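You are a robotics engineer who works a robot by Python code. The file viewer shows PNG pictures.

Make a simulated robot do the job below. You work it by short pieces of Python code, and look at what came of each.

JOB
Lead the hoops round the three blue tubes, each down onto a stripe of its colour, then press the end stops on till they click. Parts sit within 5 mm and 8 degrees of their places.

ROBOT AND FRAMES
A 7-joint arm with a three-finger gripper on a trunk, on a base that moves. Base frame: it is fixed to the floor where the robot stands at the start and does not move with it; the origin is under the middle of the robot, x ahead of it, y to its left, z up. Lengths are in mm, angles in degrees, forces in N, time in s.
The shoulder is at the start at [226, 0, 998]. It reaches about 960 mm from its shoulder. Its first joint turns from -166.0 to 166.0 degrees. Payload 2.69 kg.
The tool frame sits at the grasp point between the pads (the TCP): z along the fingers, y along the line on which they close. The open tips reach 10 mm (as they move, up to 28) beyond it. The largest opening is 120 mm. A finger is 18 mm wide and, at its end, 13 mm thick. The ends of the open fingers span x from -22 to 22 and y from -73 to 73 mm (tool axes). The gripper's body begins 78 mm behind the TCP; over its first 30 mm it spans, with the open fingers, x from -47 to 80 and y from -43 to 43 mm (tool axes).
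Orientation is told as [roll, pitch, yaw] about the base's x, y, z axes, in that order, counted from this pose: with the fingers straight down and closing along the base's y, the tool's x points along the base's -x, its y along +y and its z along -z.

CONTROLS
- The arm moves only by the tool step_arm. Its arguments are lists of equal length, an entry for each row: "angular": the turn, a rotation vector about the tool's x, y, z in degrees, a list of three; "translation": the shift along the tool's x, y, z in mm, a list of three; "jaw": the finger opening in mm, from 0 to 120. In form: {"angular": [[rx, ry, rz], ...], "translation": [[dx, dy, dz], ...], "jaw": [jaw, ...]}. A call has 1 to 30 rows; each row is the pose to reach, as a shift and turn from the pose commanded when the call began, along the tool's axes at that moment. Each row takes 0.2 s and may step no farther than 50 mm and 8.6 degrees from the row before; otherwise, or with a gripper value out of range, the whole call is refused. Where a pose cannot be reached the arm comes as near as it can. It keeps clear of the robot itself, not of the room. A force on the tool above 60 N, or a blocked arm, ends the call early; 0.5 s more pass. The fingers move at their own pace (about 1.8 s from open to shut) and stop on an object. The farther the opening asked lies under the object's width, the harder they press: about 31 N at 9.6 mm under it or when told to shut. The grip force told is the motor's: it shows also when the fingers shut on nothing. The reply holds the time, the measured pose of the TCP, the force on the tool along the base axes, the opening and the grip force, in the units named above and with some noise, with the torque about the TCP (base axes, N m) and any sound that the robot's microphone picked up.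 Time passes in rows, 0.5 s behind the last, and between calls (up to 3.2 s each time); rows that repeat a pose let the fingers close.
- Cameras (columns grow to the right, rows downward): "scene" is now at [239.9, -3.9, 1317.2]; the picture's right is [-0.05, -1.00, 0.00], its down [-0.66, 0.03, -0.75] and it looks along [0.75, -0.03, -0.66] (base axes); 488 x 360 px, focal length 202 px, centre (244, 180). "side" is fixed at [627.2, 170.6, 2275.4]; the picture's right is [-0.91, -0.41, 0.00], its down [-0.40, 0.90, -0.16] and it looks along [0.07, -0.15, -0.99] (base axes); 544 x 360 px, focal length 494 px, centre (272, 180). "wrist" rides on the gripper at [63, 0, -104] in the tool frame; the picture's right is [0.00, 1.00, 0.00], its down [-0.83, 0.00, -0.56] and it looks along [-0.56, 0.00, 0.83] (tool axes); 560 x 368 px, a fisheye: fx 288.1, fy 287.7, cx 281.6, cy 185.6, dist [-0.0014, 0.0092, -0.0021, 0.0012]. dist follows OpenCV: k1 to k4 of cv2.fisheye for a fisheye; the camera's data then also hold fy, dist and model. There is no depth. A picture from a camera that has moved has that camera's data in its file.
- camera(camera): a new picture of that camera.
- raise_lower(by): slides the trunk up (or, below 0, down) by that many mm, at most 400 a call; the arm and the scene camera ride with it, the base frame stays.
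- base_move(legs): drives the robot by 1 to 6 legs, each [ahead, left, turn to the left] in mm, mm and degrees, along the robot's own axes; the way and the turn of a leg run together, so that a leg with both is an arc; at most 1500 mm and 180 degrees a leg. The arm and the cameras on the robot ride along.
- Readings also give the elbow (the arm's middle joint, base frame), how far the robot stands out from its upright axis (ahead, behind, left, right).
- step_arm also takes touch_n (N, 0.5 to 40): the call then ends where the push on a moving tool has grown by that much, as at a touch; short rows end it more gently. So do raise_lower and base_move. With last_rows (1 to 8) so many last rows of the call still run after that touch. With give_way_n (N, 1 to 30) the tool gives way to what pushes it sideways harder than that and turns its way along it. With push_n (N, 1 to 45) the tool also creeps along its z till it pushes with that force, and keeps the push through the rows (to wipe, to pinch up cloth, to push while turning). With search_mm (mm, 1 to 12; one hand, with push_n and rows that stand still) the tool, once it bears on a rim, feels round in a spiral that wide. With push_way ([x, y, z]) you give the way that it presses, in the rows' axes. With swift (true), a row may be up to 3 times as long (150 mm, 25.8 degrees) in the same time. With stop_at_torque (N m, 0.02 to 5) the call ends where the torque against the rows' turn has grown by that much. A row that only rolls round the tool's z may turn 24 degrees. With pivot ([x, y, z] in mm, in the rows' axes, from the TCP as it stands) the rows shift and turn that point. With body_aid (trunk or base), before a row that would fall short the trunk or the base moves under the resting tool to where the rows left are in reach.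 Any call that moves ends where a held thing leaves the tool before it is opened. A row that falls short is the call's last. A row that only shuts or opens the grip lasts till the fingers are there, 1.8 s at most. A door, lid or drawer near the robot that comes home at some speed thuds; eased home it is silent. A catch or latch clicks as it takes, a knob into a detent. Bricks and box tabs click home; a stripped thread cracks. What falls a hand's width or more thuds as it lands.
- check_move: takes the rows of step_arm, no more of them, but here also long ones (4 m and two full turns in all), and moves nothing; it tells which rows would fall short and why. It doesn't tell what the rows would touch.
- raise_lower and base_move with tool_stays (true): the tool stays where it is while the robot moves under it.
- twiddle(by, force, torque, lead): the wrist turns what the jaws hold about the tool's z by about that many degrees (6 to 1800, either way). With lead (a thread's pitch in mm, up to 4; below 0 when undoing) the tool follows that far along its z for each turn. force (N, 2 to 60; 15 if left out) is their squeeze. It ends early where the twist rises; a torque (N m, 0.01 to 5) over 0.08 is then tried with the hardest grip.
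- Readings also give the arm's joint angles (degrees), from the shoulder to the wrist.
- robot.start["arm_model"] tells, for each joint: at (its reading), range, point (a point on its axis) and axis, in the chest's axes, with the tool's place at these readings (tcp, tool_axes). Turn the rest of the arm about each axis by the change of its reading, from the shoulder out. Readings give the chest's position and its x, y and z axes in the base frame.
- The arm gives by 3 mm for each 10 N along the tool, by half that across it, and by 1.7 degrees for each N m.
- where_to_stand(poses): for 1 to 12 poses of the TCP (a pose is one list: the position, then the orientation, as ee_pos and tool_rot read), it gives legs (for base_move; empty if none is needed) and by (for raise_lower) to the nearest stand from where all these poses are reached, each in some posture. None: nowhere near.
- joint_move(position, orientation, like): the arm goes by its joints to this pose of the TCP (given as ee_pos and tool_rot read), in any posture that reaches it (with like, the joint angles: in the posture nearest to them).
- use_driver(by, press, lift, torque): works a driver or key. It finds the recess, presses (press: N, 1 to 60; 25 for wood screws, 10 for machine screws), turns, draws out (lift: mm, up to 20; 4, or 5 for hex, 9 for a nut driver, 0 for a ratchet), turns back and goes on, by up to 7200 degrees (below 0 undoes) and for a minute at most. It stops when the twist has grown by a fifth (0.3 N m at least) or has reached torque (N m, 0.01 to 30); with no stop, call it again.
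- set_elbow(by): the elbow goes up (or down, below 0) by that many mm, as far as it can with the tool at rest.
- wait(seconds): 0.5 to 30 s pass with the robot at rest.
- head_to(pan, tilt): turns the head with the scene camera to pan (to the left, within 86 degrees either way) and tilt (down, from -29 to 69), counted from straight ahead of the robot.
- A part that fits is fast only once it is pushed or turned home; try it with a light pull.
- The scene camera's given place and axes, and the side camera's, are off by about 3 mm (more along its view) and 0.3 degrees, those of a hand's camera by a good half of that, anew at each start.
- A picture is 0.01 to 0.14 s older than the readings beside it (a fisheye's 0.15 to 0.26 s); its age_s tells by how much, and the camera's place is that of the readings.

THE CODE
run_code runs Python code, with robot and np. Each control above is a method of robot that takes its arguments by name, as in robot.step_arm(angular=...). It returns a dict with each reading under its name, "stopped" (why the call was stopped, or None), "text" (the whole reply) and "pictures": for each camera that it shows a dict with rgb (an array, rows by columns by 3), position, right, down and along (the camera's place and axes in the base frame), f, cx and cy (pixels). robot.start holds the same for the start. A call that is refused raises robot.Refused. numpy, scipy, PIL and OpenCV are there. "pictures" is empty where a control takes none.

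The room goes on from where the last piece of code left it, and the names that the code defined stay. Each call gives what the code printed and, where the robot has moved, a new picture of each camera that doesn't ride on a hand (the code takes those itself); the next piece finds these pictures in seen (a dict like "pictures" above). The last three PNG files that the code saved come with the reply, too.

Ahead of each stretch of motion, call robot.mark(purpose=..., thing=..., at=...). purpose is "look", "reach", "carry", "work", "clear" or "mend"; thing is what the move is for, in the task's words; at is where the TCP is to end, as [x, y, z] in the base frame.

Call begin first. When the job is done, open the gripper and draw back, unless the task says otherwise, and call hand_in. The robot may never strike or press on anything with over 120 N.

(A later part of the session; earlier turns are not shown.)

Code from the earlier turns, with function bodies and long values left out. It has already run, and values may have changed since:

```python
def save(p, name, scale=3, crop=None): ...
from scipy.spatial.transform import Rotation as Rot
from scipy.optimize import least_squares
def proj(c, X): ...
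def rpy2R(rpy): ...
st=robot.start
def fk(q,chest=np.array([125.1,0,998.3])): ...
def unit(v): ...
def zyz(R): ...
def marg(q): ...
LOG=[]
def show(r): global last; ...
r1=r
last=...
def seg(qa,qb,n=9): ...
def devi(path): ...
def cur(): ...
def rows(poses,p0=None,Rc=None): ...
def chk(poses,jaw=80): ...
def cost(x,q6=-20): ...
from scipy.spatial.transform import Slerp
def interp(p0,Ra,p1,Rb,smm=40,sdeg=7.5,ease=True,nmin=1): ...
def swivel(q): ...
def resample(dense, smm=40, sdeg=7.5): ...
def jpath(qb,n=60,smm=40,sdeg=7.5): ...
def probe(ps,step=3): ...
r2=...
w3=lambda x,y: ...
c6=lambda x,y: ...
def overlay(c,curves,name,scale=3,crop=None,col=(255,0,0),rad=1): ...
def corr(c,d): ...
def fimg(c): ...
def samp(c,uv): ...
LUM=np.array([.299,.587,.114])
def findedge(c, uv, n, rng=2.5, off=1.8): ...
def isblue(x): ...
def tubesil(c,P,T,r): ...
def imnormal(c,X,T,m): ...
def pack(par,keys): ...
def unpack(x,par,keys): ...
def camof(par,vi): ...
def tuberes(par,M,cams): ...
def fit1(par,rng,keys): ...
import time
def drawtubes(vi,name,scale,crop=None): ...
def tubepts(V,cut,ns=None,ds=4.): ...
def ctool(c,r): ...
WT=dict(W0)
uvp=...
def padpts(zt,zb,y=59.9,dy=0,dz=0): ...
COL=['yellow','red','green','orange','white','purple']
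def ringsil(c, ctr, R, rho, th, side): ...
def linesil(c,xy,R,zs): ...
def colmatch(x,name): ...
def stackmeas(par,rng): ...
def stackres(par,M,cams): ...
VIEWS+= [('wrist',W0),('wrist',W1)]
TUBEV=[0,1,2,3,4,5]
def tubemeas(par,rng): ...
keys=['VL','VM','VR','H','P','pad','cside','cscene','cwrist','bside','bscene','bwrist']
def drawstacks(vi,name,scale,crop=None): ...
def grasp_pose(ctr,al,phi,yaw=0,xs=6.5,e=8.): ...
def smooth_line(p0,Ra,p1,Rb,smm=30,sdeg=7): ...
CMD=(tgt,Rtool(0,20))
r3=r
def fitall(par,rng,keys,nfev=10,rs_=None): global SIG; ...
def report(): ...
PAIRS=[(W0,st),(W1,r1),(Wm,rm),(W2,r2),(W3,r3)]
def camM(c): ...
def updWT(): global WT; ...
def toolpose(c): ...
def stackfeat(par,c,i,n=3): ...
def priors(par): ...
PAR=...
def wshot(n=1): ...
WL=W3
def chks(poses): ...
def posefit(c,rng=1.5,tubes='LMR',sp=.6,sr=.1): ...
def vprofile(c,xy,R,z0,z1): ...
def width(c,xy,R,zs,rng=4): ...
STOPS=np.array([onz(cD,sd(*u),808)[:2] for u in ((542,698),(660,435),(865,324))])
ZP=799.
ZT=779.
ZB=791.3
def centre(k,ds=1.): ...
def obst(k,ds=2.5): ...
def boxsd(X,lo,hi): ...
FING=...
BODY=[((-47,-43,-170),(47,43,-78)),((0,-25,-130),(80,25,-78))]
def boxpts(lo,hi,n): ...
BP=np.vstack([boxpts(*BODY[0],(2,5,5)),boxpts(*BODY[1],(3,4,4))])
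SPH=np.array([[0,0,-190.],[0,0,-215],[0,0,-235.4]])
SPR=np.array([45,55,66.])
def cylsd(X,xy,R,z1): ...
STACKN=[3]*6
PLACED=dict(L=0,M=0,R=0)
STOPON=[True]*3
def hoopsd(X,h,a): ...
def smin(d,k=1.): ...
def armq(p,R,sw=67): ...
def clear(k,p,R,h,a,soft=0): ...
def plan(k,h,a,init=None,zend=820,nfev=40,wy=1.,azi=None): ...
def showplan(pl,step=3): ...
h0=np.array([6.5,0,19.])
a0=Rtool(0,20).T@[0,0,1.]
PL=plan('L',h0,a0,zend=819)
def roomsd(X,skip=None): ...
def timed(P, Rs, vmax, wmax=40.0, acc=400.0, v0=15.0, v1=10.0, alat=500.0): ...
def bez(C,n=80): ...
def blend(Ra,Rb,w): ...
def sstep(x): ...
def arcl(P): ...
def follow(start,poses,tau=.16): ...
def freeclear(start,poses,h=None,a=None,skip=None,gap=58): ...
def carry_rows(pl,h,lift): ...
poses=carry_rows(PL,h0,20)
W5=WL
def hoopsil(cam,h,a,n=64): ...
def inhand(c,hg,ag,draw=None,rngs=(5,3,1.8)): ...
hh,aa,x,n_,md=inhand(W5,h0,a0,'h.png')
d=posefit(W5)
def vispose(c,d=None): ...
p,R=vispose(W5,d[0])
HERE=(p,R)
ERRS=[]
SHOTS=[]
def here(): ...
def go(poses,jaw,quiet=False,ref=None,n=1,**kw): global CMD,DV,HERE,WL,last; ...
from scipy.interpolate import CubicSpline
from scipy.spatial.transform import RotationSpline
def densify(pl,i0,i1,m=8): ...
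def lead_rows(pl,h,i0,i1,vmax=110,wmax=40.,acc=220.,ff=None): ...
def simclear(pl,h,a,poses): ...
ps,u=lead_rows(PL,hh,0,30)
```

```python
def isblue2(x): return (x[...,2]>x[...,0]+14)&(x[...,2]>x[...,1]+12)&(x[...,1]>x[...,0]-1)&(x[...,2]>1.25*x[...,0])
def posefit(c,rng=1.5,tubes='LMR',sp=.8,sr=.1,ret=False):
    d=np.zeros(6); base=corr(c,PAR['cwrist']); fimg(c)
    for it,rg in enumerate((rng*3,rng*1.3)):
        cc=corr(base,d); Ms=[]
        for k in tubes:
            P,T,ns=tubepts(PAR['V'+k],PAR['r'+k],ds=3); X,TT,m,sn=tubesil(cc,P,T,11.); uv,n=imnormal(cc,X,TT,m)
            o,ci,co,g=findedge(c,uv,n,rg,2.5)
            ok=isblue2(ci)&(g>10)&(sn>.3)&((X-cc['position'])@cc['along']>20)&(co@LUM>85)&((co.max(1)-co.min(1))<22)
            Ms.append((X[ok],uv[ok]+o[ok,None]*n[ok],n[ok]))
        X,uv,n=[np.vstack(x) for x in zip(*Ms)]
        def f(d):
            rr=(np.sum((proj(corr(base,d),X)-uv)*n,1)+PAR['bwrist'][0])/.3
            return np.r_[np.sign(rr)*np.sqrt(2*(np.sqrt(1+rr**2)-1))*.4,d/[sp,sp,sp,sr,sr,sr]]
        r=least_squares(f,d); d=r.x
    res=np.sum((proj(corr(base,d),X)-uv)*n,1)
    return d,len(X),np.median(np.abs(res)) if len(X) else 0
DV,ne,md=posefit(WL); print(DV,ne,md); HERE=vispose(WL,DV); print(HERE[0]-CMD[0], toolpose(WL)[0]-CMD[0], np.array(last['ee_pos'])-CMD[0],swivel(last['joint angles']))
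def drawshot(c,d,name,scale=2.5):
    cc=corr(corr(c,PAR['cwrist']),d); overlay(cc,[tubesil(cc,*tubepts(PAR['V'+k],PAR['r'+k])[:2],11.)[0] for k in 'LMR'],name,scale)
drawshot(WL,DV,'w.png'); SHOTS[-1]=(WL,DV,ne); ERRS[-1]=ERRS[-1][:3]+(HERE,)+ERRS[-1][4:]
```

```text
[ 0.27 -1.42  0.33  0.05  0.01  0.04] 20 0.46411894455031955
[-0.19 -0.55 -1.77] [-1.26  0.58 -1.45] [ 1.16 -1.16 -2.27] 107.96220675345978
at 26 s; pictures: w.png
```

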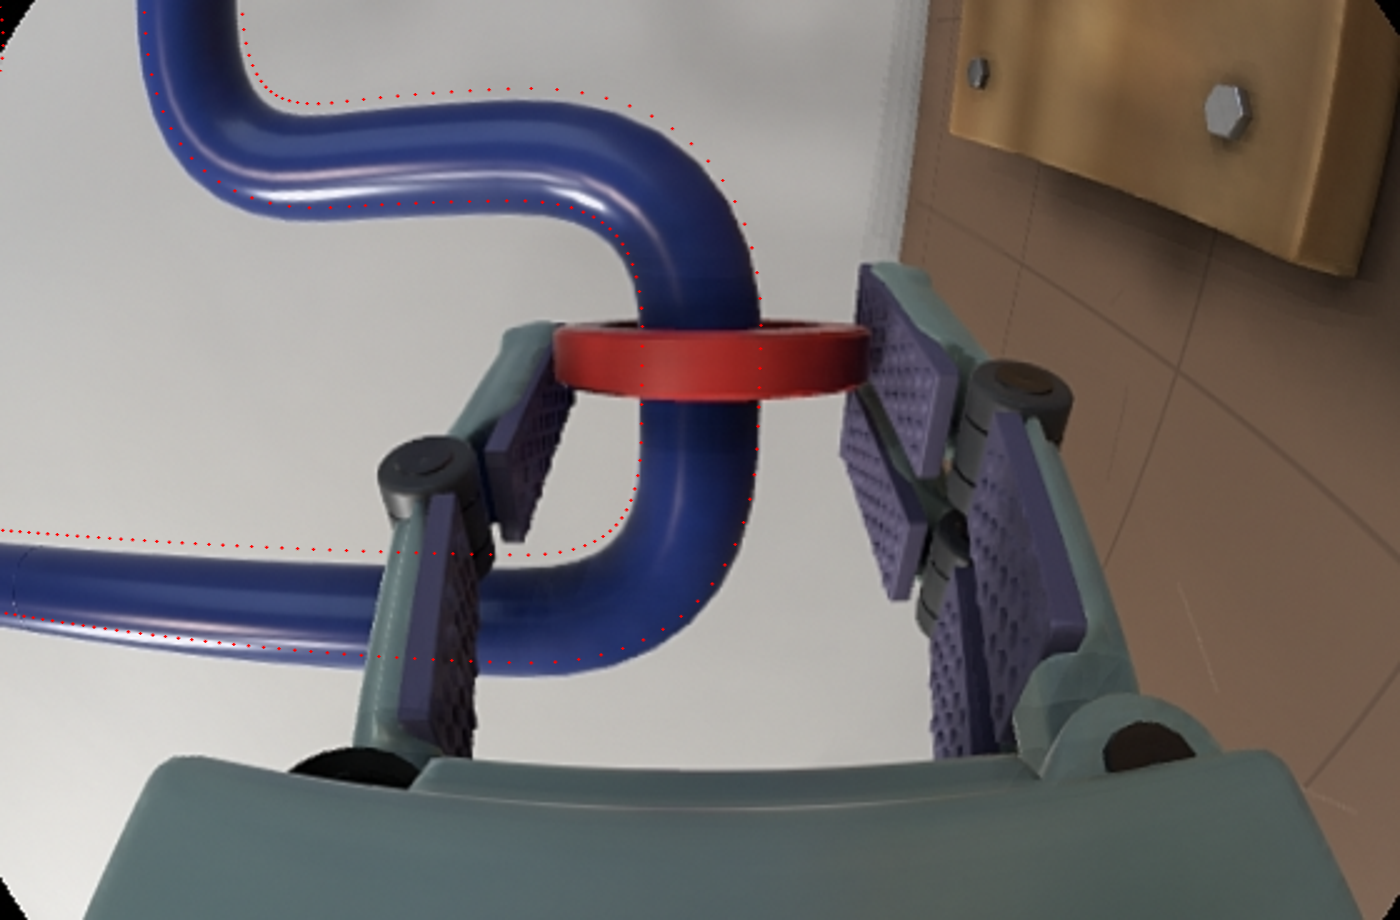

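```python
Wn=wshot(3); print(Wn['position'],WL['position'],np.abs(Wn['rgb'].astype(float)-WL['rgb']).mean(),Wn['age_s'])
DV,ne,md=posefit(Wn,rng=3,sp=3,sr=.3); print(DV,ne,md)
drawshot(Wn,DV,'w.png'); print(vispose(Wn,DV)[0]-CMD[0])
```

```text
[716.5 208.5 889.6] [716.5 208.5 889.6] 6.01148906573499 0.167
[ 0.38 -4.12  0.72  0.06  0.05  0.23] 202 0.13198363174557254
[ 1.58 -2.62 -2.01]
at 26 s; pictures: w.png
```

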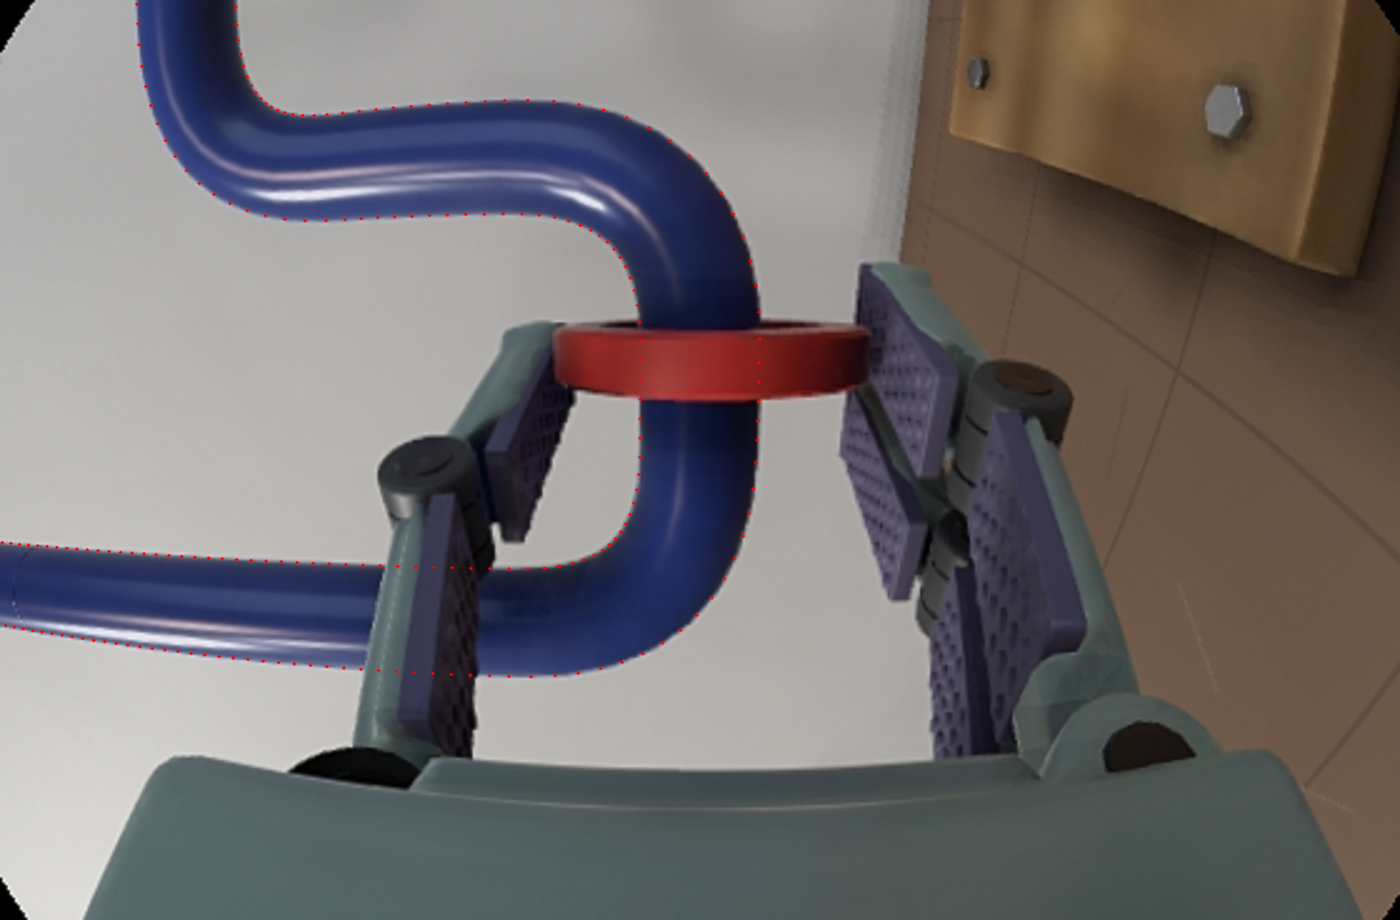

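```python
W6=Wn; HERE=vispose(Wn,DV); DV6=DV
VIEWS.append(('wrist',W6)); TUBEV.append(11); PAR['v11']=DV
rd={6:st,7:r1,5:r2,8:r3,9:LOG[1],10:LOG[2],11:LOG[3]}
for vi,r_ in rd.items():
    c=VIEWS[vi][1]; pc,Rc=toolpose(c); pv,Rv=vispose(c,PAR['v%d'%vi]); pe=np.array(r_['ee_pos']); Re=rpy2R(r_['tool_rot'])
    chv=np.array([125.4,0,998.2]) if vi==6 else np.array([-20.6,0.1,998.])
    pf,Rf=fk(r_['joint angles'],chv)[:2]
    rv=lambda A:np.degrees(Rot.from_matrix(A@Re.T).as_rotvec())
    print(vi,pe,'cam',pc-pe,'vis',pv-pe,'fk',pf-pe,'| rot cam',rv(Rc),'vis',rv(Rv),'fk',rv(Rf),r_['chest position'])
```

```text
6 [ 507.1  216.5 1000.8] cam [ 0.31  0.87 -0.76] vis [ 0.04  0.59 -0.64] fk [-1.2   0.55 -0.38] | rot cam [ 0.01  0.01 -0.03] vis [-0.01  0.02 -0.06] fk [ 0.04 -0.02 -0.13] [125.1, -0.0, 998.3]
7 [ 360.   217.3 1001. ] cam [-0.68 -0.21 -1.15] vis [-0.18 -0.22 -0.84] fk [-0.1  -0.15 -0.78] | rot cam [ 0.04  0.01 -0.07] vis [ 0.04 -0.06 -0.07] fk [ 0.04 -0.02 -0.13] [-20.7, 0.2, 998.4]
5 [579.6 169.5 964.2] cam [0.16 0.15 0.31] vis [-0.28  0.62 -0.27] fk [0.18 0.76 1.49] | rot cam [-0.    0.01 -0.11] vis [ 0.01  0.06 -0.07] fk [ 0.02 -0.02 -0.04] [-19.8, 0.6, 997.8]
8 [590.4 201.5 839.9] cam [-0.79 -0.45  0.47] vis [-0.52 -0.62  0.6 ] fk [ 0.39 -0.5   1.66] | rot cam [-0.03  0.02  0.08] vis [-0.05  0.    0.06] fk [-0.03 -0.11 -0.03] [-19.8, 0.6, 997.7]
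9 [630.7 200.9 829.9] cam [-1.99  0.12 -1.83] vis [-0.88  0.36 -1.65] fk [-0.64  0.29 -0.85] | rot cam [-0.07  0.02  0.01] vis [-0.05  0.06  0.  ] fk [ 0.01  0.09 -0.01] [-20.9, -0.5, 997.6]
10 [ 808.1  312.9 1096.9] cam [-0.77 -0.57 -0.7 ] vis [-1.2  -0.86 -0.28] fk [-0.09 -0.87 -2.41] | rot cam [-0.07  0.02  0.02] vis [ 0.01 -0.   -0.12] fk [-0.07  0.05 -0.11] [-19.7, 0.2, 999.8]
11 [823.7 267.3 878.2] cam [-2.42  1.75  0.81] vis [ 0.42 -1.46  0.26] fk [-1.13  1.49  2.1 ] | rot cam [-0.1 -0.1  0.1] vis [0.06 0.06 0.02] fk [-0.09  0.04  0.04] [-21.8, -1.1, 995.6]
at 26 s; pictures: none, as the robot has not moved
```

```python
_posefit=posefit
def posefit(c,rng=2.6,tubes='LMR',sp=2.,sr=.15): return _posefit(c,rng,tubes,sp,sr)
ps,u=lead_rows(PL,hh,30,47); print(chks(ps))
r=go(ps,47,n=3,touch_n=8); print(inhand(WL,hh,aa)); drawshot(WL,DV,'w.png')
pe=np.array(r['ee_pos']); print('cam',toolpose(WL)[0]-pe,'vis',HERE[0]-pe,DV,r['chest position'],swivel(r['joint angles']))
```

```text
every row is in reach
t 29.8 p [839.7 227.8 933.9] err [-2.5  0.2  2. ] [-0.2 -0.1 -0.1] vis [-0.2 -0.3  1.3] 241 F [-0.2, 0.6, 0.2] M [-0.02, 0.01, 0.02] gap 57.5 27.6 q [9, 105, -122, 83, 6, -73, -48]  
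(array([ 5.86, -0.47, 17.66]), array([-0.94,  0.  , -0.35]), array([-0.26, -0.04,  0.27, -0.21,  0.05]), 63, np.float64(0.2306191762232769))
cam [ 0.08 -0.77  1.72] vis [ 1.33 -1.14  1.33] [-0.23 -0.32  1.28  0.01  0.27  0.09] [-20.8, 1.3, 997.4] 123.94046243623215
at 30 s; pictures: scene, side, w.png
```

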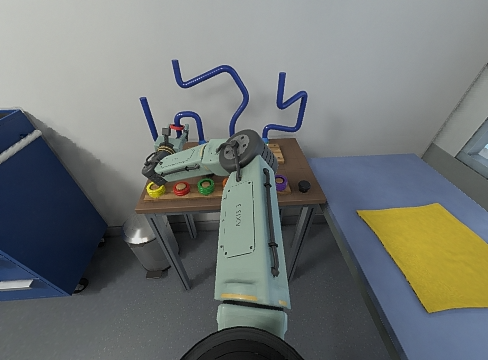

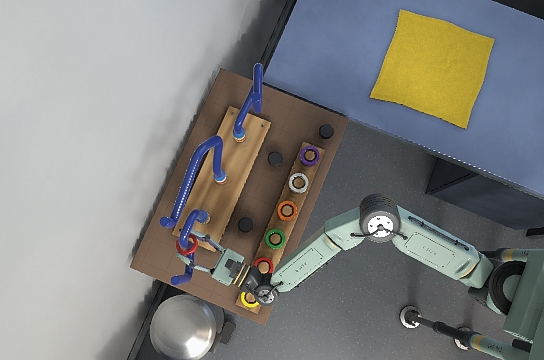

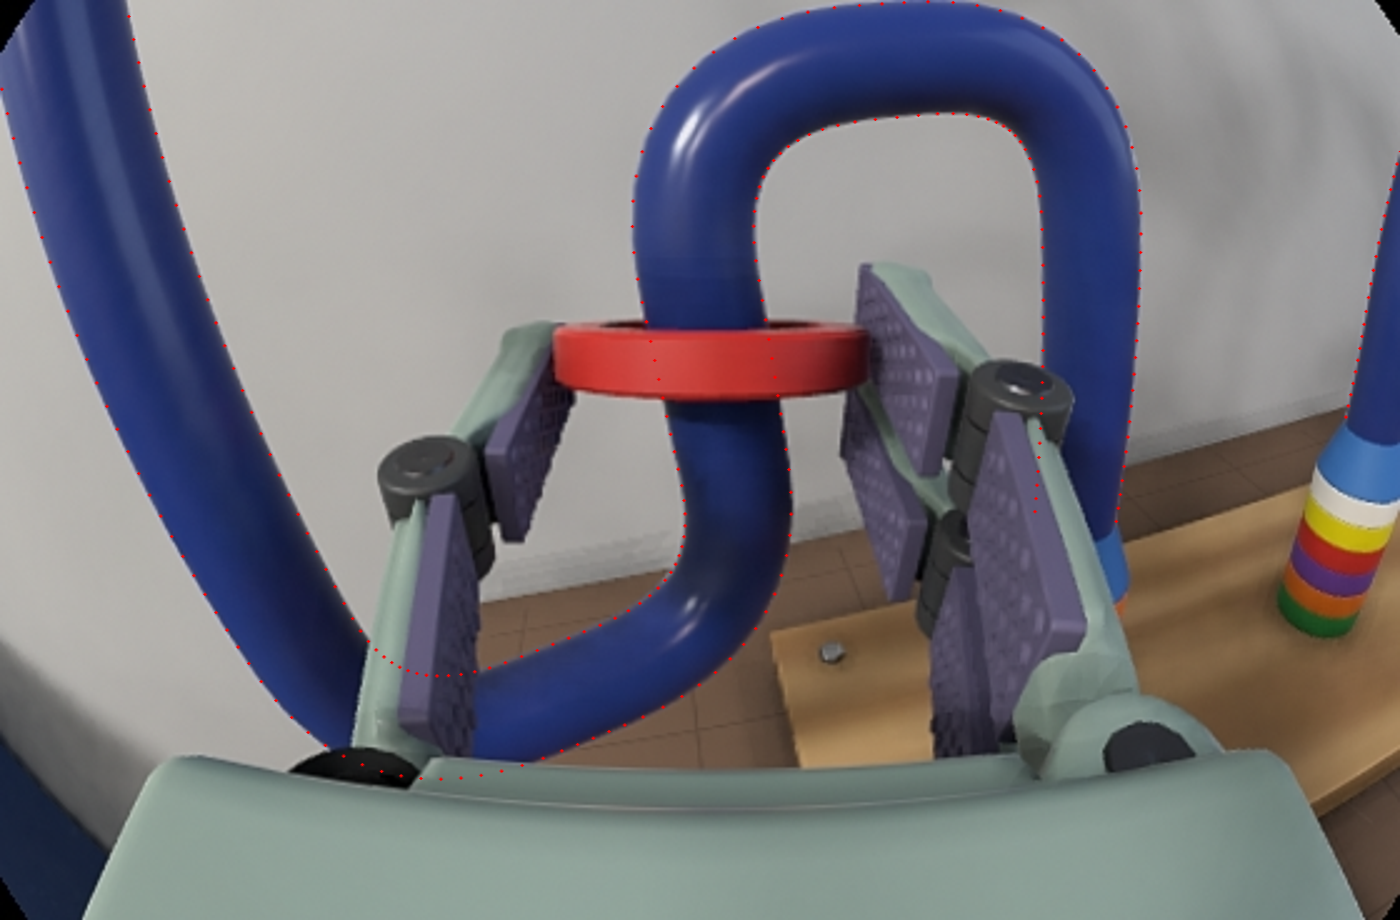

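```python
W7=WL; VIEWS.append(('wrist',W7)); TUBEV.append(12); PAR['v12']=DV
def ref(g=.6):
    p,R=HERE; pc,Rc=CMD
    return pc+g*(p-pc), Rot.from_rotvec(g*Rot.from_matrix(R@Rc.T).as_rotvec()).as_matrix()@Rc
ps,u=lead_rows(PL,hh,47,84); tx=chks(ps); print(tx,len(ps))
if 'every' in tx:
    r=go(ps,47,n=3,touch_n=8,ref=ref()); print(inhand(WL,hh,aa)); drawshot(WL,DV,'w.png')
    pe=np.array(r['ee_pos']); print('cam',toolpose(WL)[0]-pe,'vis',HERE[0]-pe,DV,r['chest position'],swivel(r['joint angles']))
```

```text
every row is in reach 24
t 38.7 p [851.7 146.6 902.3] err [ 0.7  2.2 -0.6] [ 0.1 -0.2  0.4] vis [-0.2 -1.3  0.3] 249 F [-0.2, 0.2, -0.3] M [-0.02, 0.0, -0.03] gap 57.5 27.7 q [19, 68, -67, 84, 0, -75, 57]  
(array([ 6.06, -0.47, 17.34]), array([-0.94,  0.  , -0.35]), array([-0.06, -0.05, -0.05, -0.16, -0.13]), 64, np.float64(0.2791507609459564))
cam [-0.48  0.04  0.52] vis [ 0.   -0.44 -0.21] [-0.16 -1.32  0.3  -0.2  -0.08  0.12] [-19.5, 0.8, 998.9] 58.288533934166594
at 39 s; pictures: scene, side, w.png
```

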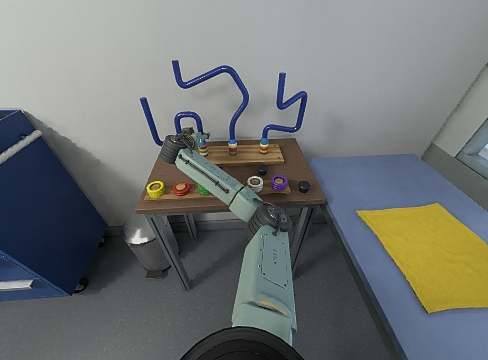

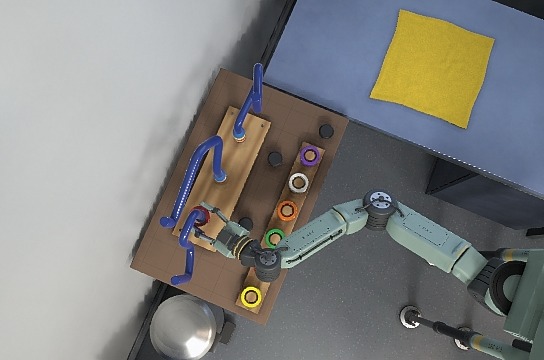

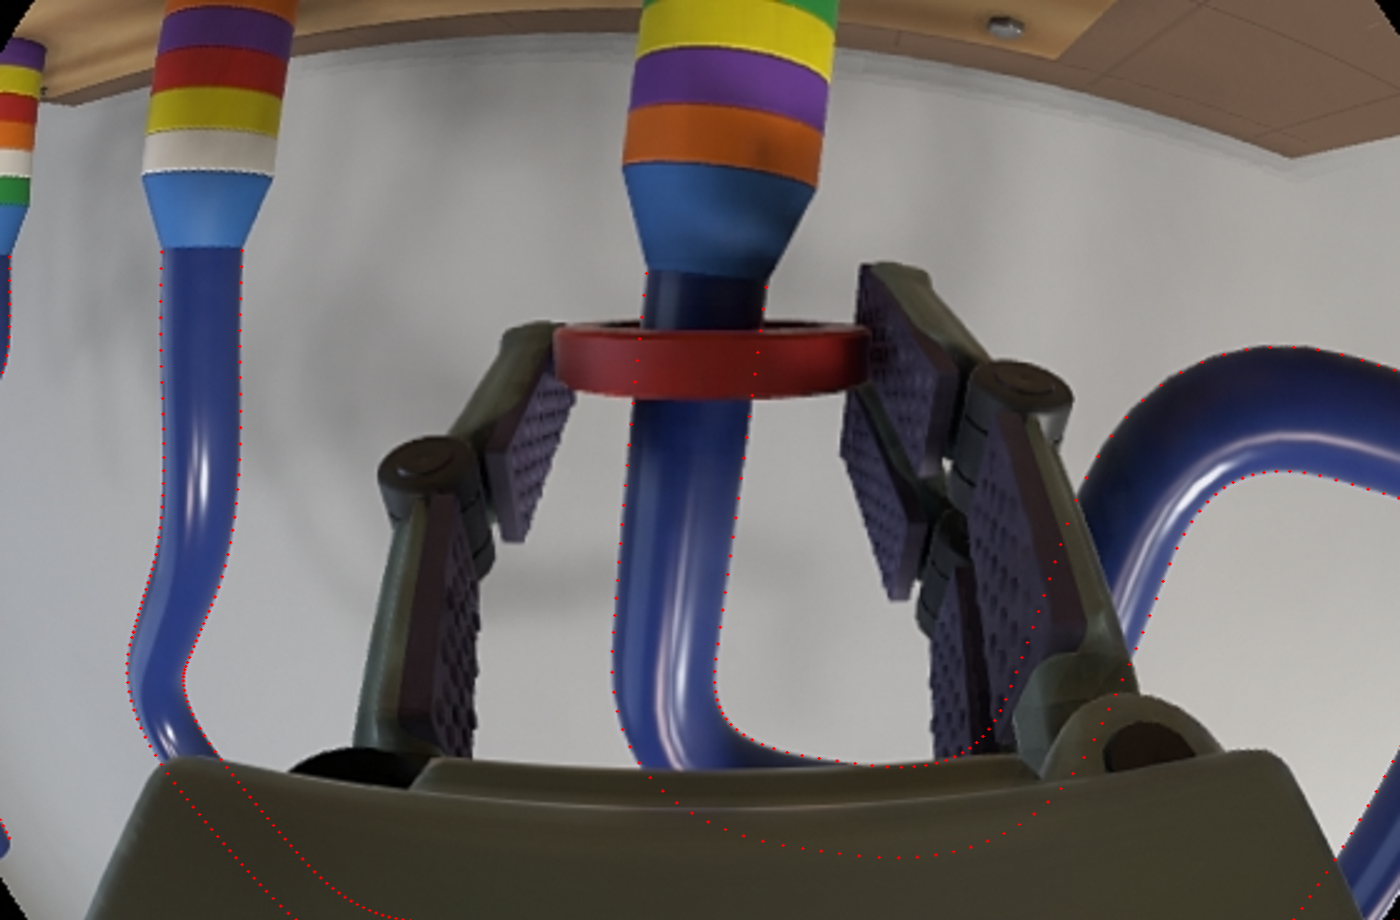

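```python
W8=WL; VIEWS.append(('wrist',W8)); TUBEV.append(13); PAR['v13']=DV
hh=np.array([6.05,-.45,17.4])
ps,u=lead_rows(PL,hh,84,90); tx=chks(ps); print(tx,len(ps),ps[-1][0]+ps[-1][1]@hh)
r=go(ps,47,n=3,touch_n=6,ref=ref(1.)); print(inhand(WL,hh,aa)); drawshot(WL,DV,'w.png'); print(HERE[0]+HERE[1]@hh)
```

```text
every row is in reach 7 [865.07 140.46 819.5 ]
t 42.0 p [854.3 143.9 833.4] err [ 2.3 -0.3  1.5] [-0.   0.2 -0.3] vis [-0.9  0.7  3.3] 203 F [0.1, 0.4, 0.8] M [-0.02, 0.0, 0.01] gap 57.5 27.9 q [16, 63, -66, 79, -3, -75, 65]  
(array([ 6.64, -0.31, 16.37]), array([-0.94,  0.  , -0.34]), array([ 0.59,  0.14, -1.03,  0.01, -0.06]), 58, np.float64(0.3049011354314528))
[867.34 140.04 821.01]
at 42 s; pictures: scene, side, w.png
```

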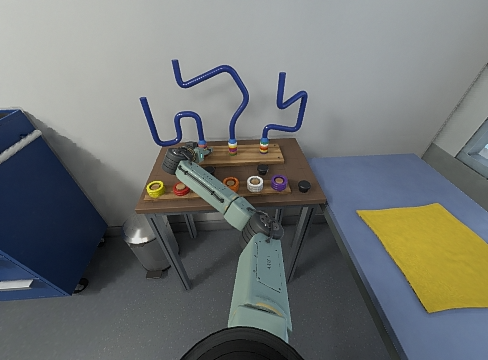

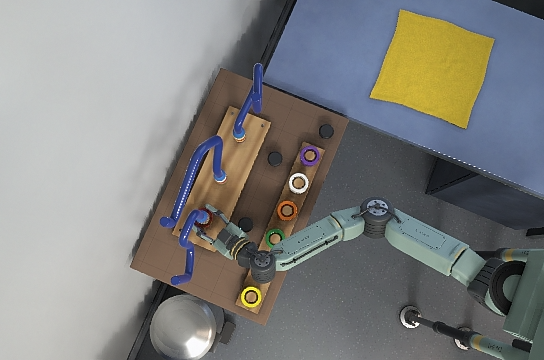

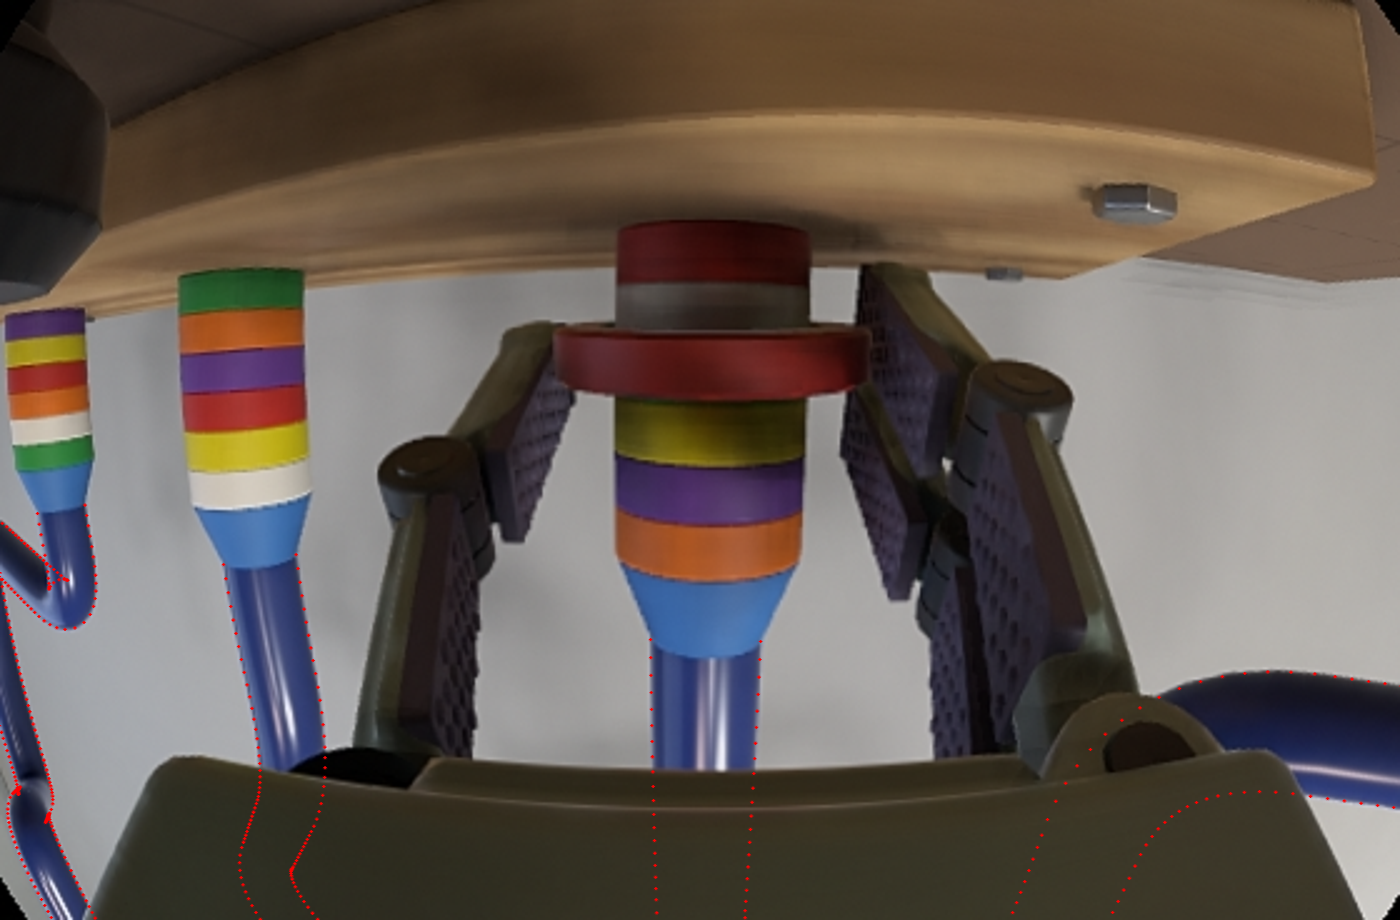

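```python
W9=WL; VIEWS.append(('wrist',W9)); TUBEV.append(14); PAR['v14']=DV; rd.update({12:LOG[4],13:LOG[5],14:LOG[6]})
def clear_rows(back=62,up=40):
    p0,Ra=here(); z=Ra[:,2]; zh=unit([z[0],z[1],0]); p1=p0-zh*back+[0,0,up]
    C=bez([p0,p0-z*back*.5,p1],30); return [(p0,Ra)]+timed(C,np.tile(Ra,(30,1,1)),160,acc=500,v0=30,v1=60)[0]
ps=clear_rows(); print(len(ps),freeclear(here(),ps,gap=72),chks(ps))
robot.mark(purpose='clear',thing='red hoop',at=ps[-1][0].tolist())
r=go(ps,72,n=2); PLACED['L']=1; drawshot(WL,DV,'w.png'); print(r['text'])
```

```text
4 {'hand_tube': 17.5, 'body_room': 10.3, 'wrist_room': 42.8, 'fing_room': 3.0, 'q4': 92.3, 'q6min': 75.1, 'q6max': 86.8} every row is in reach
t 43.6 p [794.2 159.  871.6] err [-0.  -0.3 -1.8] [-0.  -0.1  0.3] vis [ 1.  -2.3  1.8] 500 F [-0.3, -0.3, -0.7] M [-0.03, -0.01, -0.01] gap 72.3 0.1 q [19, 62, -66, 93, -2, -87, 63]  
time: 43.6
ee_pos: [791.9, 158.7, 873.4]
tool_rot: [-2.0, -66.8, -11.9]
contact_force: [-0.3, -0.3, -0.7]
moment: [-0.03, -0.01, -0.01]
finger_gap: 72.3
gripper_force: 0.1
joint angles: [18.9, 62.4, -66.3, 93.0, -2.3, -87.2, 63.3]
elbow: [400.9, -75.0, 844.5]
joints allow a turn about the tool's z of: [140.0, -290.0]
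trunk travel left (down, up): [-575.0, 38.0]
robot x, y, heading: [-149.6, 2.9, -0.3]
stands out: [982.0, 306.0, 306.0, 306.0]
chest position: [-20.4, -0.4, 998.1]
chest axes: [[1.0, 0.0, -0.0001], [0.0, 1.0, 0.0], [0.0001, 0.0, 1.0]]
head pan, tilt: [-2.6, 41.4]
at 44 s; pictures: scene, side, w.png
```

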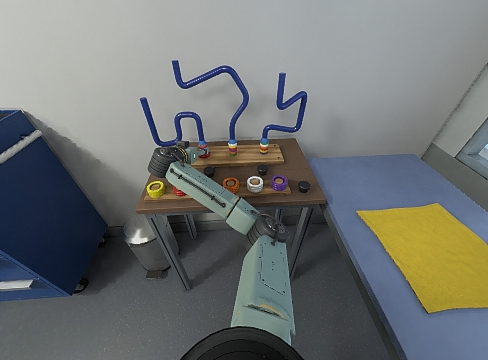

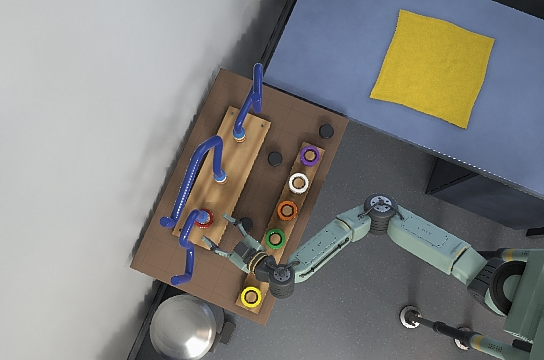

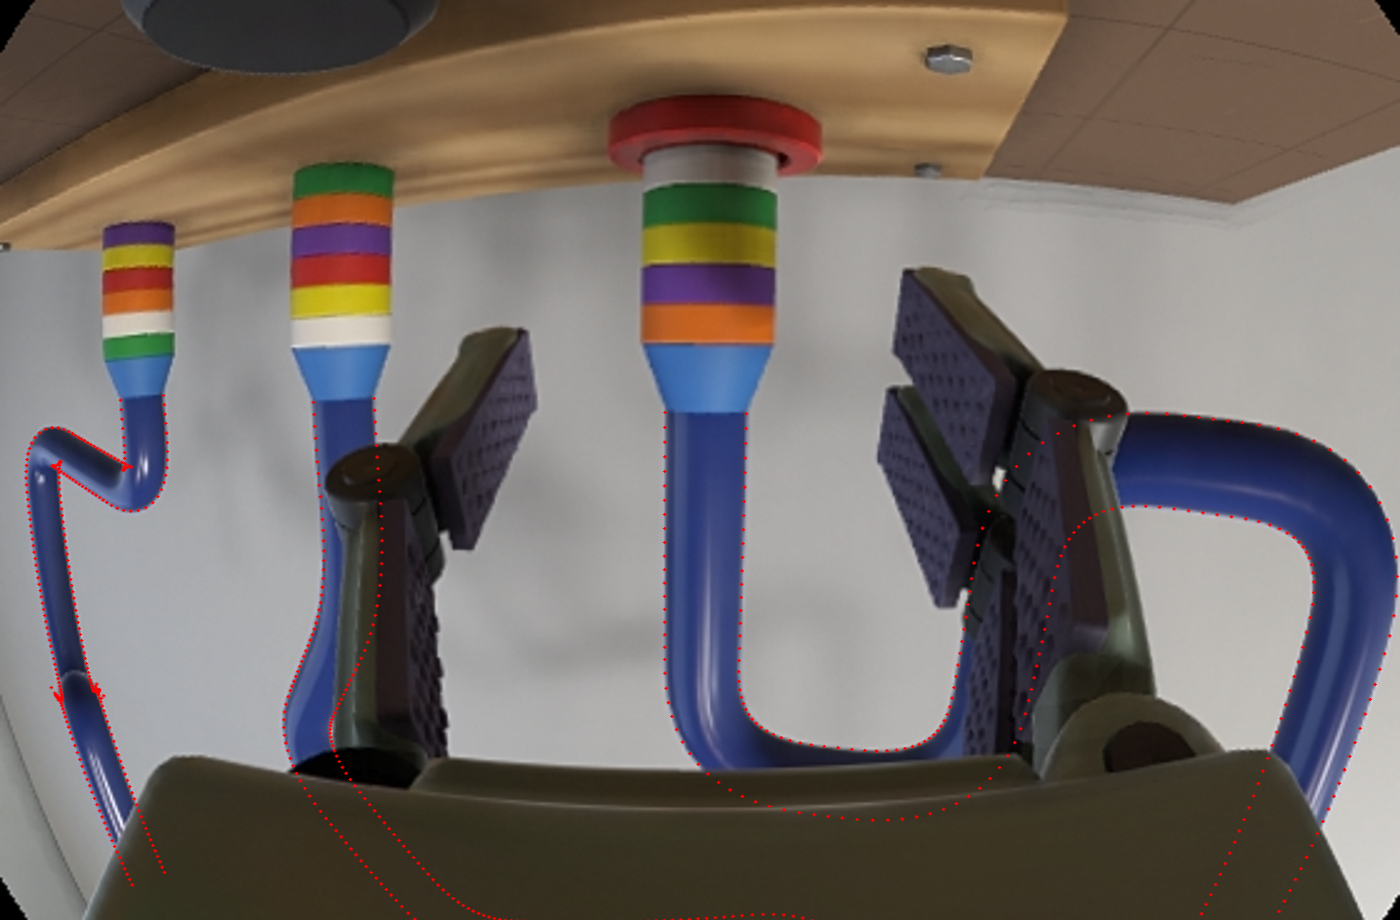

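```python
from scipy.optimize._numdiff import approx_derivative, group_columns
from scipy.sparse import csr_matrix
VIEWS.append(('wrist',WL)); TUBEV.append(15); PAR['v15']=DV; rd[15]=LOG[7]
print(updWT(),WT['position'])
def tubemeas(par,rng):
    M=[]
    for k in 'LMR':
        P,T,ns=tubepts(par['V'+k],par['r'+k],ds=6)
        for vi in TUBEV:
            ty,c=VIEWS[vi]
            fimg(c); cc=camof(par,vi); X,TT,m,sn=tubesil(cc,P,T,par['tr'][0]); uv,n=imnormal(cc,X,TT,m)
            o,ci,co,g=findedge(c,uv,n,rng*(1.6 if ty=='wrist' else 1),2.5 if ty=='wrist' else 1.8)
            ok=(isblue2(ci) if ty=='wrist' else isblue(ci))&~isblue(co)&(g>11)&(sn>.3)&((X-cc['position'])@cc['along']>20)
            if ty!='side': ok&=(co@LUM>85)&((co.max(1)-co.min(1))<22)
            idx=np.where(ok)[0]
            if len(idx)>3: M.append((k,vi,ns,idx,uv[idx]+o[idx,None]*n[idx],n[idx]))
    return M
def fitall2(par,rng,iters=3):
    vs=[i for i in range(len(VIEWS)) if VIEWS[i][0]=='wrist']; ks=keys+['tr']+['v%d'%i for i in vs]
    M=tubemeas(par,rng); N=stackmeas(par,rng)
    def f(x):
        p=unpack(x,par,ks); cams=[camof(p,i) for i in range(len(VIEWS))]
        ex=[np.r_[p['V'+k][0,2]-par['V'+k][0,2],p['V'+k][-1,2]-876,(p['V'+k][0,:2]-p['V'+k][1,:2])*30,(p['V'+k][-1,:2]-p['V'+k][-2,:2])*30] for k in 'LMR']
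        wt=corr(WT,p['cwrist']); pad=np.r_[(proj(wt,padpts(*p['pad']))-uvp).ravel()/1.,(p['pad'][0]-10)/.5]
        rob=np.concatenate([np.concatenate(tuberes(p,M,cams))/.3,np.concatenate(stackres(p,N,cams))/.5])
        rob=np.sign(rob)*np.sqrt(2*(np.sqrt(1+rob**2)-1))*.6
        P=p['P']; A=np.c_[np.ones(6),np.arange(6)]
        pr=[p['cside']/[3,3,5,.3,.3,.3],p['cscene']/[3,3,5,.3,.3,.3],p['cwrist']/[1.7,1.7,2.5,.2,.2,.2],p['bside']/.3,p['bscene']/.3,p['bwrist']/.3,(P-A@np.linalg.lstsq(A,P,rcond=None)[0]).ravel()/.4,(p['tr']-11)/.1]
        for i in vs:
            pr.append(p['v%d'%i]/[1.2,1.2,1.2,.12,.12,.12])
            if i in rd:
                R=camM(cams[i])@camM(wt).T; pr.append((cams[i]['position']-R@wt['position']-rd[i]['ee_pos'])/.9)
        return np.concatenate([rob,*pr,*ex,pad,[(p['H'][4]-1.4)/.2]])
    x=pack(par,ks); r=f(x); J=approx_derivative(f,x,method='2-point',abs_step=1e-4,f0=r)
    sp=csr_matrix(np.abs(J)>1e-9); grp=group_columns(sp)
    for it in range(iters):
        if it: J=approx_derivative(f,x,method='2-point',abs_step=1e-4,f0=r,sparsity=(sp,grp)).toarray()
        H=J.T@J; dx=np.linalg.solve(H+1e-3*np.eye(len(x)),-J.T@r); x=x+dx; r=f(x)
    p=unpack(x,par,ks); cams=[camof(p,i) for i in range(len(VIEWS))]
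    global SIG; SIG=unpack(np.sqrt(np.diag(np.linalg.pinv(H))),par,ks)
    return p,M,tuberes(p,M,cams),N,stackres(p,N,cams)
for i in (1,2,3,4): PAR['v%d'%i]=np.zeros(6)
PARold=PAR; t0=time.time(); PAR,M,rs,N,rn=fitall2(PAR,1.3,3); print(time.time()-t0); report(); print(PAR['tr'])
for i in range(5,len(VIEWS)): print(i,PAR['v%d'%i],vispose(VIEWS[i][1],PAR['v%d'%i])[0]-rd[i]['ee_pos'])
```

```text
(array([0.82, 0.49, 0.94]), array([0.05, 0.05, 0.08])) [  63.11   -0.04 -104.22]
18.836090564727783
L 0 69 0.12 | L 1 73 0.11 | L 3 60 0.09 | L 4 173 0.1 | L 5 188 0.11 | L 8 161 0.1 | L 9 128 0.1 | L 10 32 0.13 | L 11 104 0.1 | L 12 109 0.13 | L 13 57 0.11 | L 14 15 0.14 | L 15 92 0.1 | M 0 124 0.17 | M 1 98 0.09 | M 2 146 0.1 | M 3 72 0.08 | M 4 191 0.09 | M 5 165 0.1 | M 8 82 0.1 | M 9 74 0.1 | M 10 96 0.08 | M 12 11 0.08 | M 13 68 0.08 | M 14 23 0.12 | M 15 34 0.12 | R 0 109 0.34 | R 1 88 0.11 | R 2 115 0.12 | R 3 10 0.1 | R 4 178 0.12 | R 5 143 0.09 | R 8 173 0.1 | R 9 148 0.11 | R 14 66 0.2 | R 15 131 0.26 | 
0 0 7 0.18 | 1 0 6 0.09 | 2 0 6 0.27 | 3 0 10 0.2 | 4 0 33 0.14 | 0 1 37 0.18 | 2 1 35 0.15 | 3 1 34 0.17 | 1 2 27 0.1 | 2 2 30 0.14 | 3 2 30 0.16 | 4 2 43 0.16 | 0 3 28 0.13 | 1 3 28 0.14 | 2 3 24 0.16 | 3 3 34 0.3 | 4 3 49 0.12 | 5 3 4 0.46 | 5 4 4 0.31 | 0 6 76 0.13 | 1 6 71 0.16 | 2 6 74 0.17 | 5 6 34 0.13 | 0 7 82 0.12 | 1 7 74 0.11 | 2 7 79 0.11 | 3 7 70 0.13 | 0 8 29 0.41 | 1 8 22 0.35 | 2 8 34 0.18 | 3 8 33 0.25 | VL [[820.86, 310.43, 1069.71], [820.86, 310.43, 879.72], [853.1, 226.41, 879.56], [863.0, 226.26, 989.55], [865.07, 141.47, 989.32], [865.07, 141.46, 875.99]] 1.0
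VM [[883.55, 191.69, 1170.0], [883.55, 191.69, 1079.58], [887.66, 12.09, 1149.37], [879.52, -58.11, 1040.0], [868.18, 11.34, 949.42], [868.19, 11.35, 875.99]] 1.0
VR [[822.53, -164.69, 1141.5], [822.53, -164.69, 1015.32], [865.06, -268.81, 1069.32], [874.41, -267.71, 900.23], [871.74, -128.78, 929.48], [871.75, -128.78, 876.0]] 1.0
H [28.94, 20.08, 791.63, 9.87, 1.25, 14.22, 816.95] 0.57
P [[641.54, 291.35], [643.76, 201.23], [645.77, 110.98], [647.96, 20.8], [650.59, -69.1], [652.63, -159.19]] 0.8
pad [9.26, -37.62] 0.47
cside [-2.63, -3.24, 0.06, -0.15, -0.05, -0.32] 2.36
cscene [0.23, -2.81, 7.04, -0.05, -0.14, 0.21] 0.91
cwrist [-1.84, 0.31, 0.45, -0.03, -0.04, 0.11] 0.41
bside [-0.17] 0.04
bscene [-0.15] 0.02
bwrist [-0.19] 0.03
[11.13]
5 [ 0.15 -0.13 -0.97  0.05  0.12 -0.02] [-0.35  0.69 -0.21]
6 [-0.53  0.44 -1.29 -0.04 -0.02 -0.04] [0.11 0.42 0.23]
7 [-0.09  1.42 -0.17 -0.11 -0.03 -0.06] [ 0.68 -0.23 -0.48]
8 [-0.07  0.26  0.29 -0.07  0.02 -0.07] [-0.23 -0.35  0.9 ]
9 [ 0.55  0.62  1.11  0.04 -0.   -0.01] [-0.66  0.8  -1.09]
10 [ 0.27  0.67 -0.91  0.07 -0.17 -0.02] [-1.41 -0.51 -0.45]
11 [ 0.52 -2.74 -0.12  0.04  0.01  0.2 ] [-0.68 -0.66  0.13]
12 [-0.88  0.67  0.4  -0.07  0.12  0.08] [ 0.45 -0.13  0.87]
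13 [ 0.55 -0.54 -1.1  -0.02 -0.04  0.02] [-0.95  0.62 -0.36]
14 [-0.9   0.96  0.58 -0.03 -0.05 -0.01] [-0.3  -1.3   1.32]
15 [ 1.32 -1.55  0.69 -0.01  0.04 -0.  ] [ 1.6   1.13 -1.57]
at 44 s; pictures: none, as the robot has not moved
```

```python
del clear.O; ZB=791.4
h0=np.array([6.2,-.3,18.]); PL=plan('L',h0,a0,init=(PL['c']+[0,1,-.3],PL['F']),zend=819,nfev=6); showplan(PL,30)
def posefit(c,rng=2.6,sp=1.5,sr=.12,stacks=()):
    d=np.zeros(6); base=corr(c,PAR['cwrist']); fimg(c)
    TP=[tubepts(PAR['V'+k],PAR['r'+k],ds=3)[:2] for k in 'LMR']; P=np.vstack([t[0] for t in TP]); T=np.vstack([t[1] for t in TP])
    for it,rg in enumerate((rng*3,rng*1.3,rng*.7)):
        cc=corr(base,d)
        X,TT,m,sn=tubesil(cc,P,T,PAR['tr'][0]); uv,n=imnormal(cc,X,TT,m)
        o,ci,co,g=findedge(c,uv,n,rg,2.5)
        ok=isblue2(ci)&(g>10)&(sn>.3)&((X-cc['position'])@cc['along']>20)&(co@LUM>85)&((co.max(1)-co.min(1))<22)
        Ms=[(X[ok],uv[ok]+o[ok,None]*n[ok],n[ok],np.full(ok.sum(),PAR['bwrist'][0]))]
        if it>0:
            for i in stacks:
                if STACKN[i]==0: continue
                X,TT,m,kind,vis=stackfeat(PAR,cc,i,STACKN[i]); uv,n=imnormal(cc,X,TT,m); o,ci,co,g=findedge(c,uv,n,rg,2.)
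                ok=vis&(kind<3)&(g>7)&colmatch(ci,COL[i])&~colmatch(co,COL[i])
                Ms.append((X[ok],uv[ok]+o[ok,None]*n[ok],n[ok],np.zeros(ok.sum())))
        X,uv,n,b=[np.concatenate(x) for x in zip(*Ms)]
        def f(d):
            rr=(np.sum((proj(corr(base,d),X)-uv)*n,1)+b)/.3
            return np.r_[np.sign(rr)*np.sqrt(2*(np.sqrt(1+rr**2)-1))*.4,d/[sp,sp,sp,sr,sr,sr]]
        d=least_squares(f,d).x
    res=np.sum((proj(corr(base,d),X)-uv)*n,1)
    return d,len(X),np.median(np.abs(res)) if len(X) else 0
DV=posefit(WL)[0]; HERE=vispose(WL,DV)
GR={3:(20,0),2:(20,5),1:(14,10.5)}
def hoop_ctr(i): return np.r_[PAR['P'][i],ZB+10*STACKN[i]-5]
def reach_rows(pre,Rg,top=None,vmax=220):
    p0,Ra=here(); top=top or max(p0[2],890)+18
    d=pre-p0; back=np.array([-1,0,0.])
    C=bez([p0,np.r_[p0[:2]+back[:2]*45+d[:2]*.08,top],np.r_[pre[:2]+[12,0],top],pre],60); s=arcl(C)
    return timed(C,blend(Ra,Rg,sstep(s/s[-1]*1.1)),vmax,acc=500,v0=50,v1=25)[0]
def reach(i,dry=False):
    global PG,RG,DV,HERE
    PG,RG=grasp_pose(hoop_ctr(i),*GR[STACKN[i]],e=8.5); pre=PG+[-6,0,26]
    ps=reach_rows(pre,RG); fc=freeclear(here(),ps,gap=72); tx=chks(ps+[(PG,RG)]); print(COL[i],len(ps),fc,tx)
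    assert min(fc['hand_tube'],fc['body_room'],fc['wrist_room'])>5 and fc['fing_room']>4 and 'every' in tx
    if dry: return
    robot.mark(purpose='reach',thing=COL[i]+' hoop',at=PG.round().tolist())
    r=go(ps,72,n=2,ref=ref()); assert not r['stopped']
    DV,ne,md=posefit(WL,stacks=[j for j in range(6) if abs(j-i)<=1]); HERE=vispose(WL,DV); print('  with stacks',(HERE[0]-pre).round(1),ne,round(md,2))
def drawst(name,scale=2.5):
    cc=corr(corr(WL,PAR['cwrist']),DV); cs=[tubesil(cc,*tubepts(PAR['V'+k],PAR['r'+k])[:2],11.)[0] for k in 'LMR']
    for i in range(6):
        if STACKN[i]:
            X,T,m,kind,vis=stackfeat(PAR,cc,i,STACKN[i]); cs.append(X[vis&(kind<3)])
    overlay(cc,cs,name,scale,None,(0,255,255))
reach(4); drawst('w.png')
```

```text
L cost 1887 it 5 N 91 rot 351.0 min [ 2.06  5.32 12.34  9.32 14.06]
0 [ 821  310 1083] yaw   -1 down   19 [ 11.1  18.3  40.7 226.9 287.6] [  1  90 -62  73  18 -83  58]
30 [839 263 880] yaw   -1 down    4 [ 8.8 17.3 20.5 26.  14.9] [ 13  67 -79  83 -17 -68 -12]
60 [863 198 988] yaw   -9 down    1 [  5.7   6.4  22.6 108.7 103.1] [ 15  74 -73  83 -13 -73 -44]
90 [865 141 820] yaw  -14 down   23 [ 2.1 10.8 20.5  9.3 41.8] [ 19  70 -76  79   4 -75  73]
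90 [865 141 820] yaw  -14 down   23 [ 2.1 10.8 20.5  9.3 41.8] [ 19  70 -76  79   4 -75  73]
white 8 {'hand_tube': 26.1, 'body_room': 19.0, 'wrist_room': 84.4, 'fing_room': 8.0, 'q4': 134.7, 'q6min': 61.6, 'q6max': 89.4} every row is in reach
t 45.7 p [628.5 -67.7 856.3] err [-1.   1.4  1.5] [-0.1  0.  -0.1] vis [ 0.5 -1.   0.3] 615 F [0.0, 0.8, 0.6] M [0.0, -0.01, -0.01] gap 72.3 0.0 q [80, 43, -81, 135, 16, -68, 34]  
  with stacks [-0.5  1.   0.7] 697 0.21
at 46 s; pictures: scene, side, w.png
```

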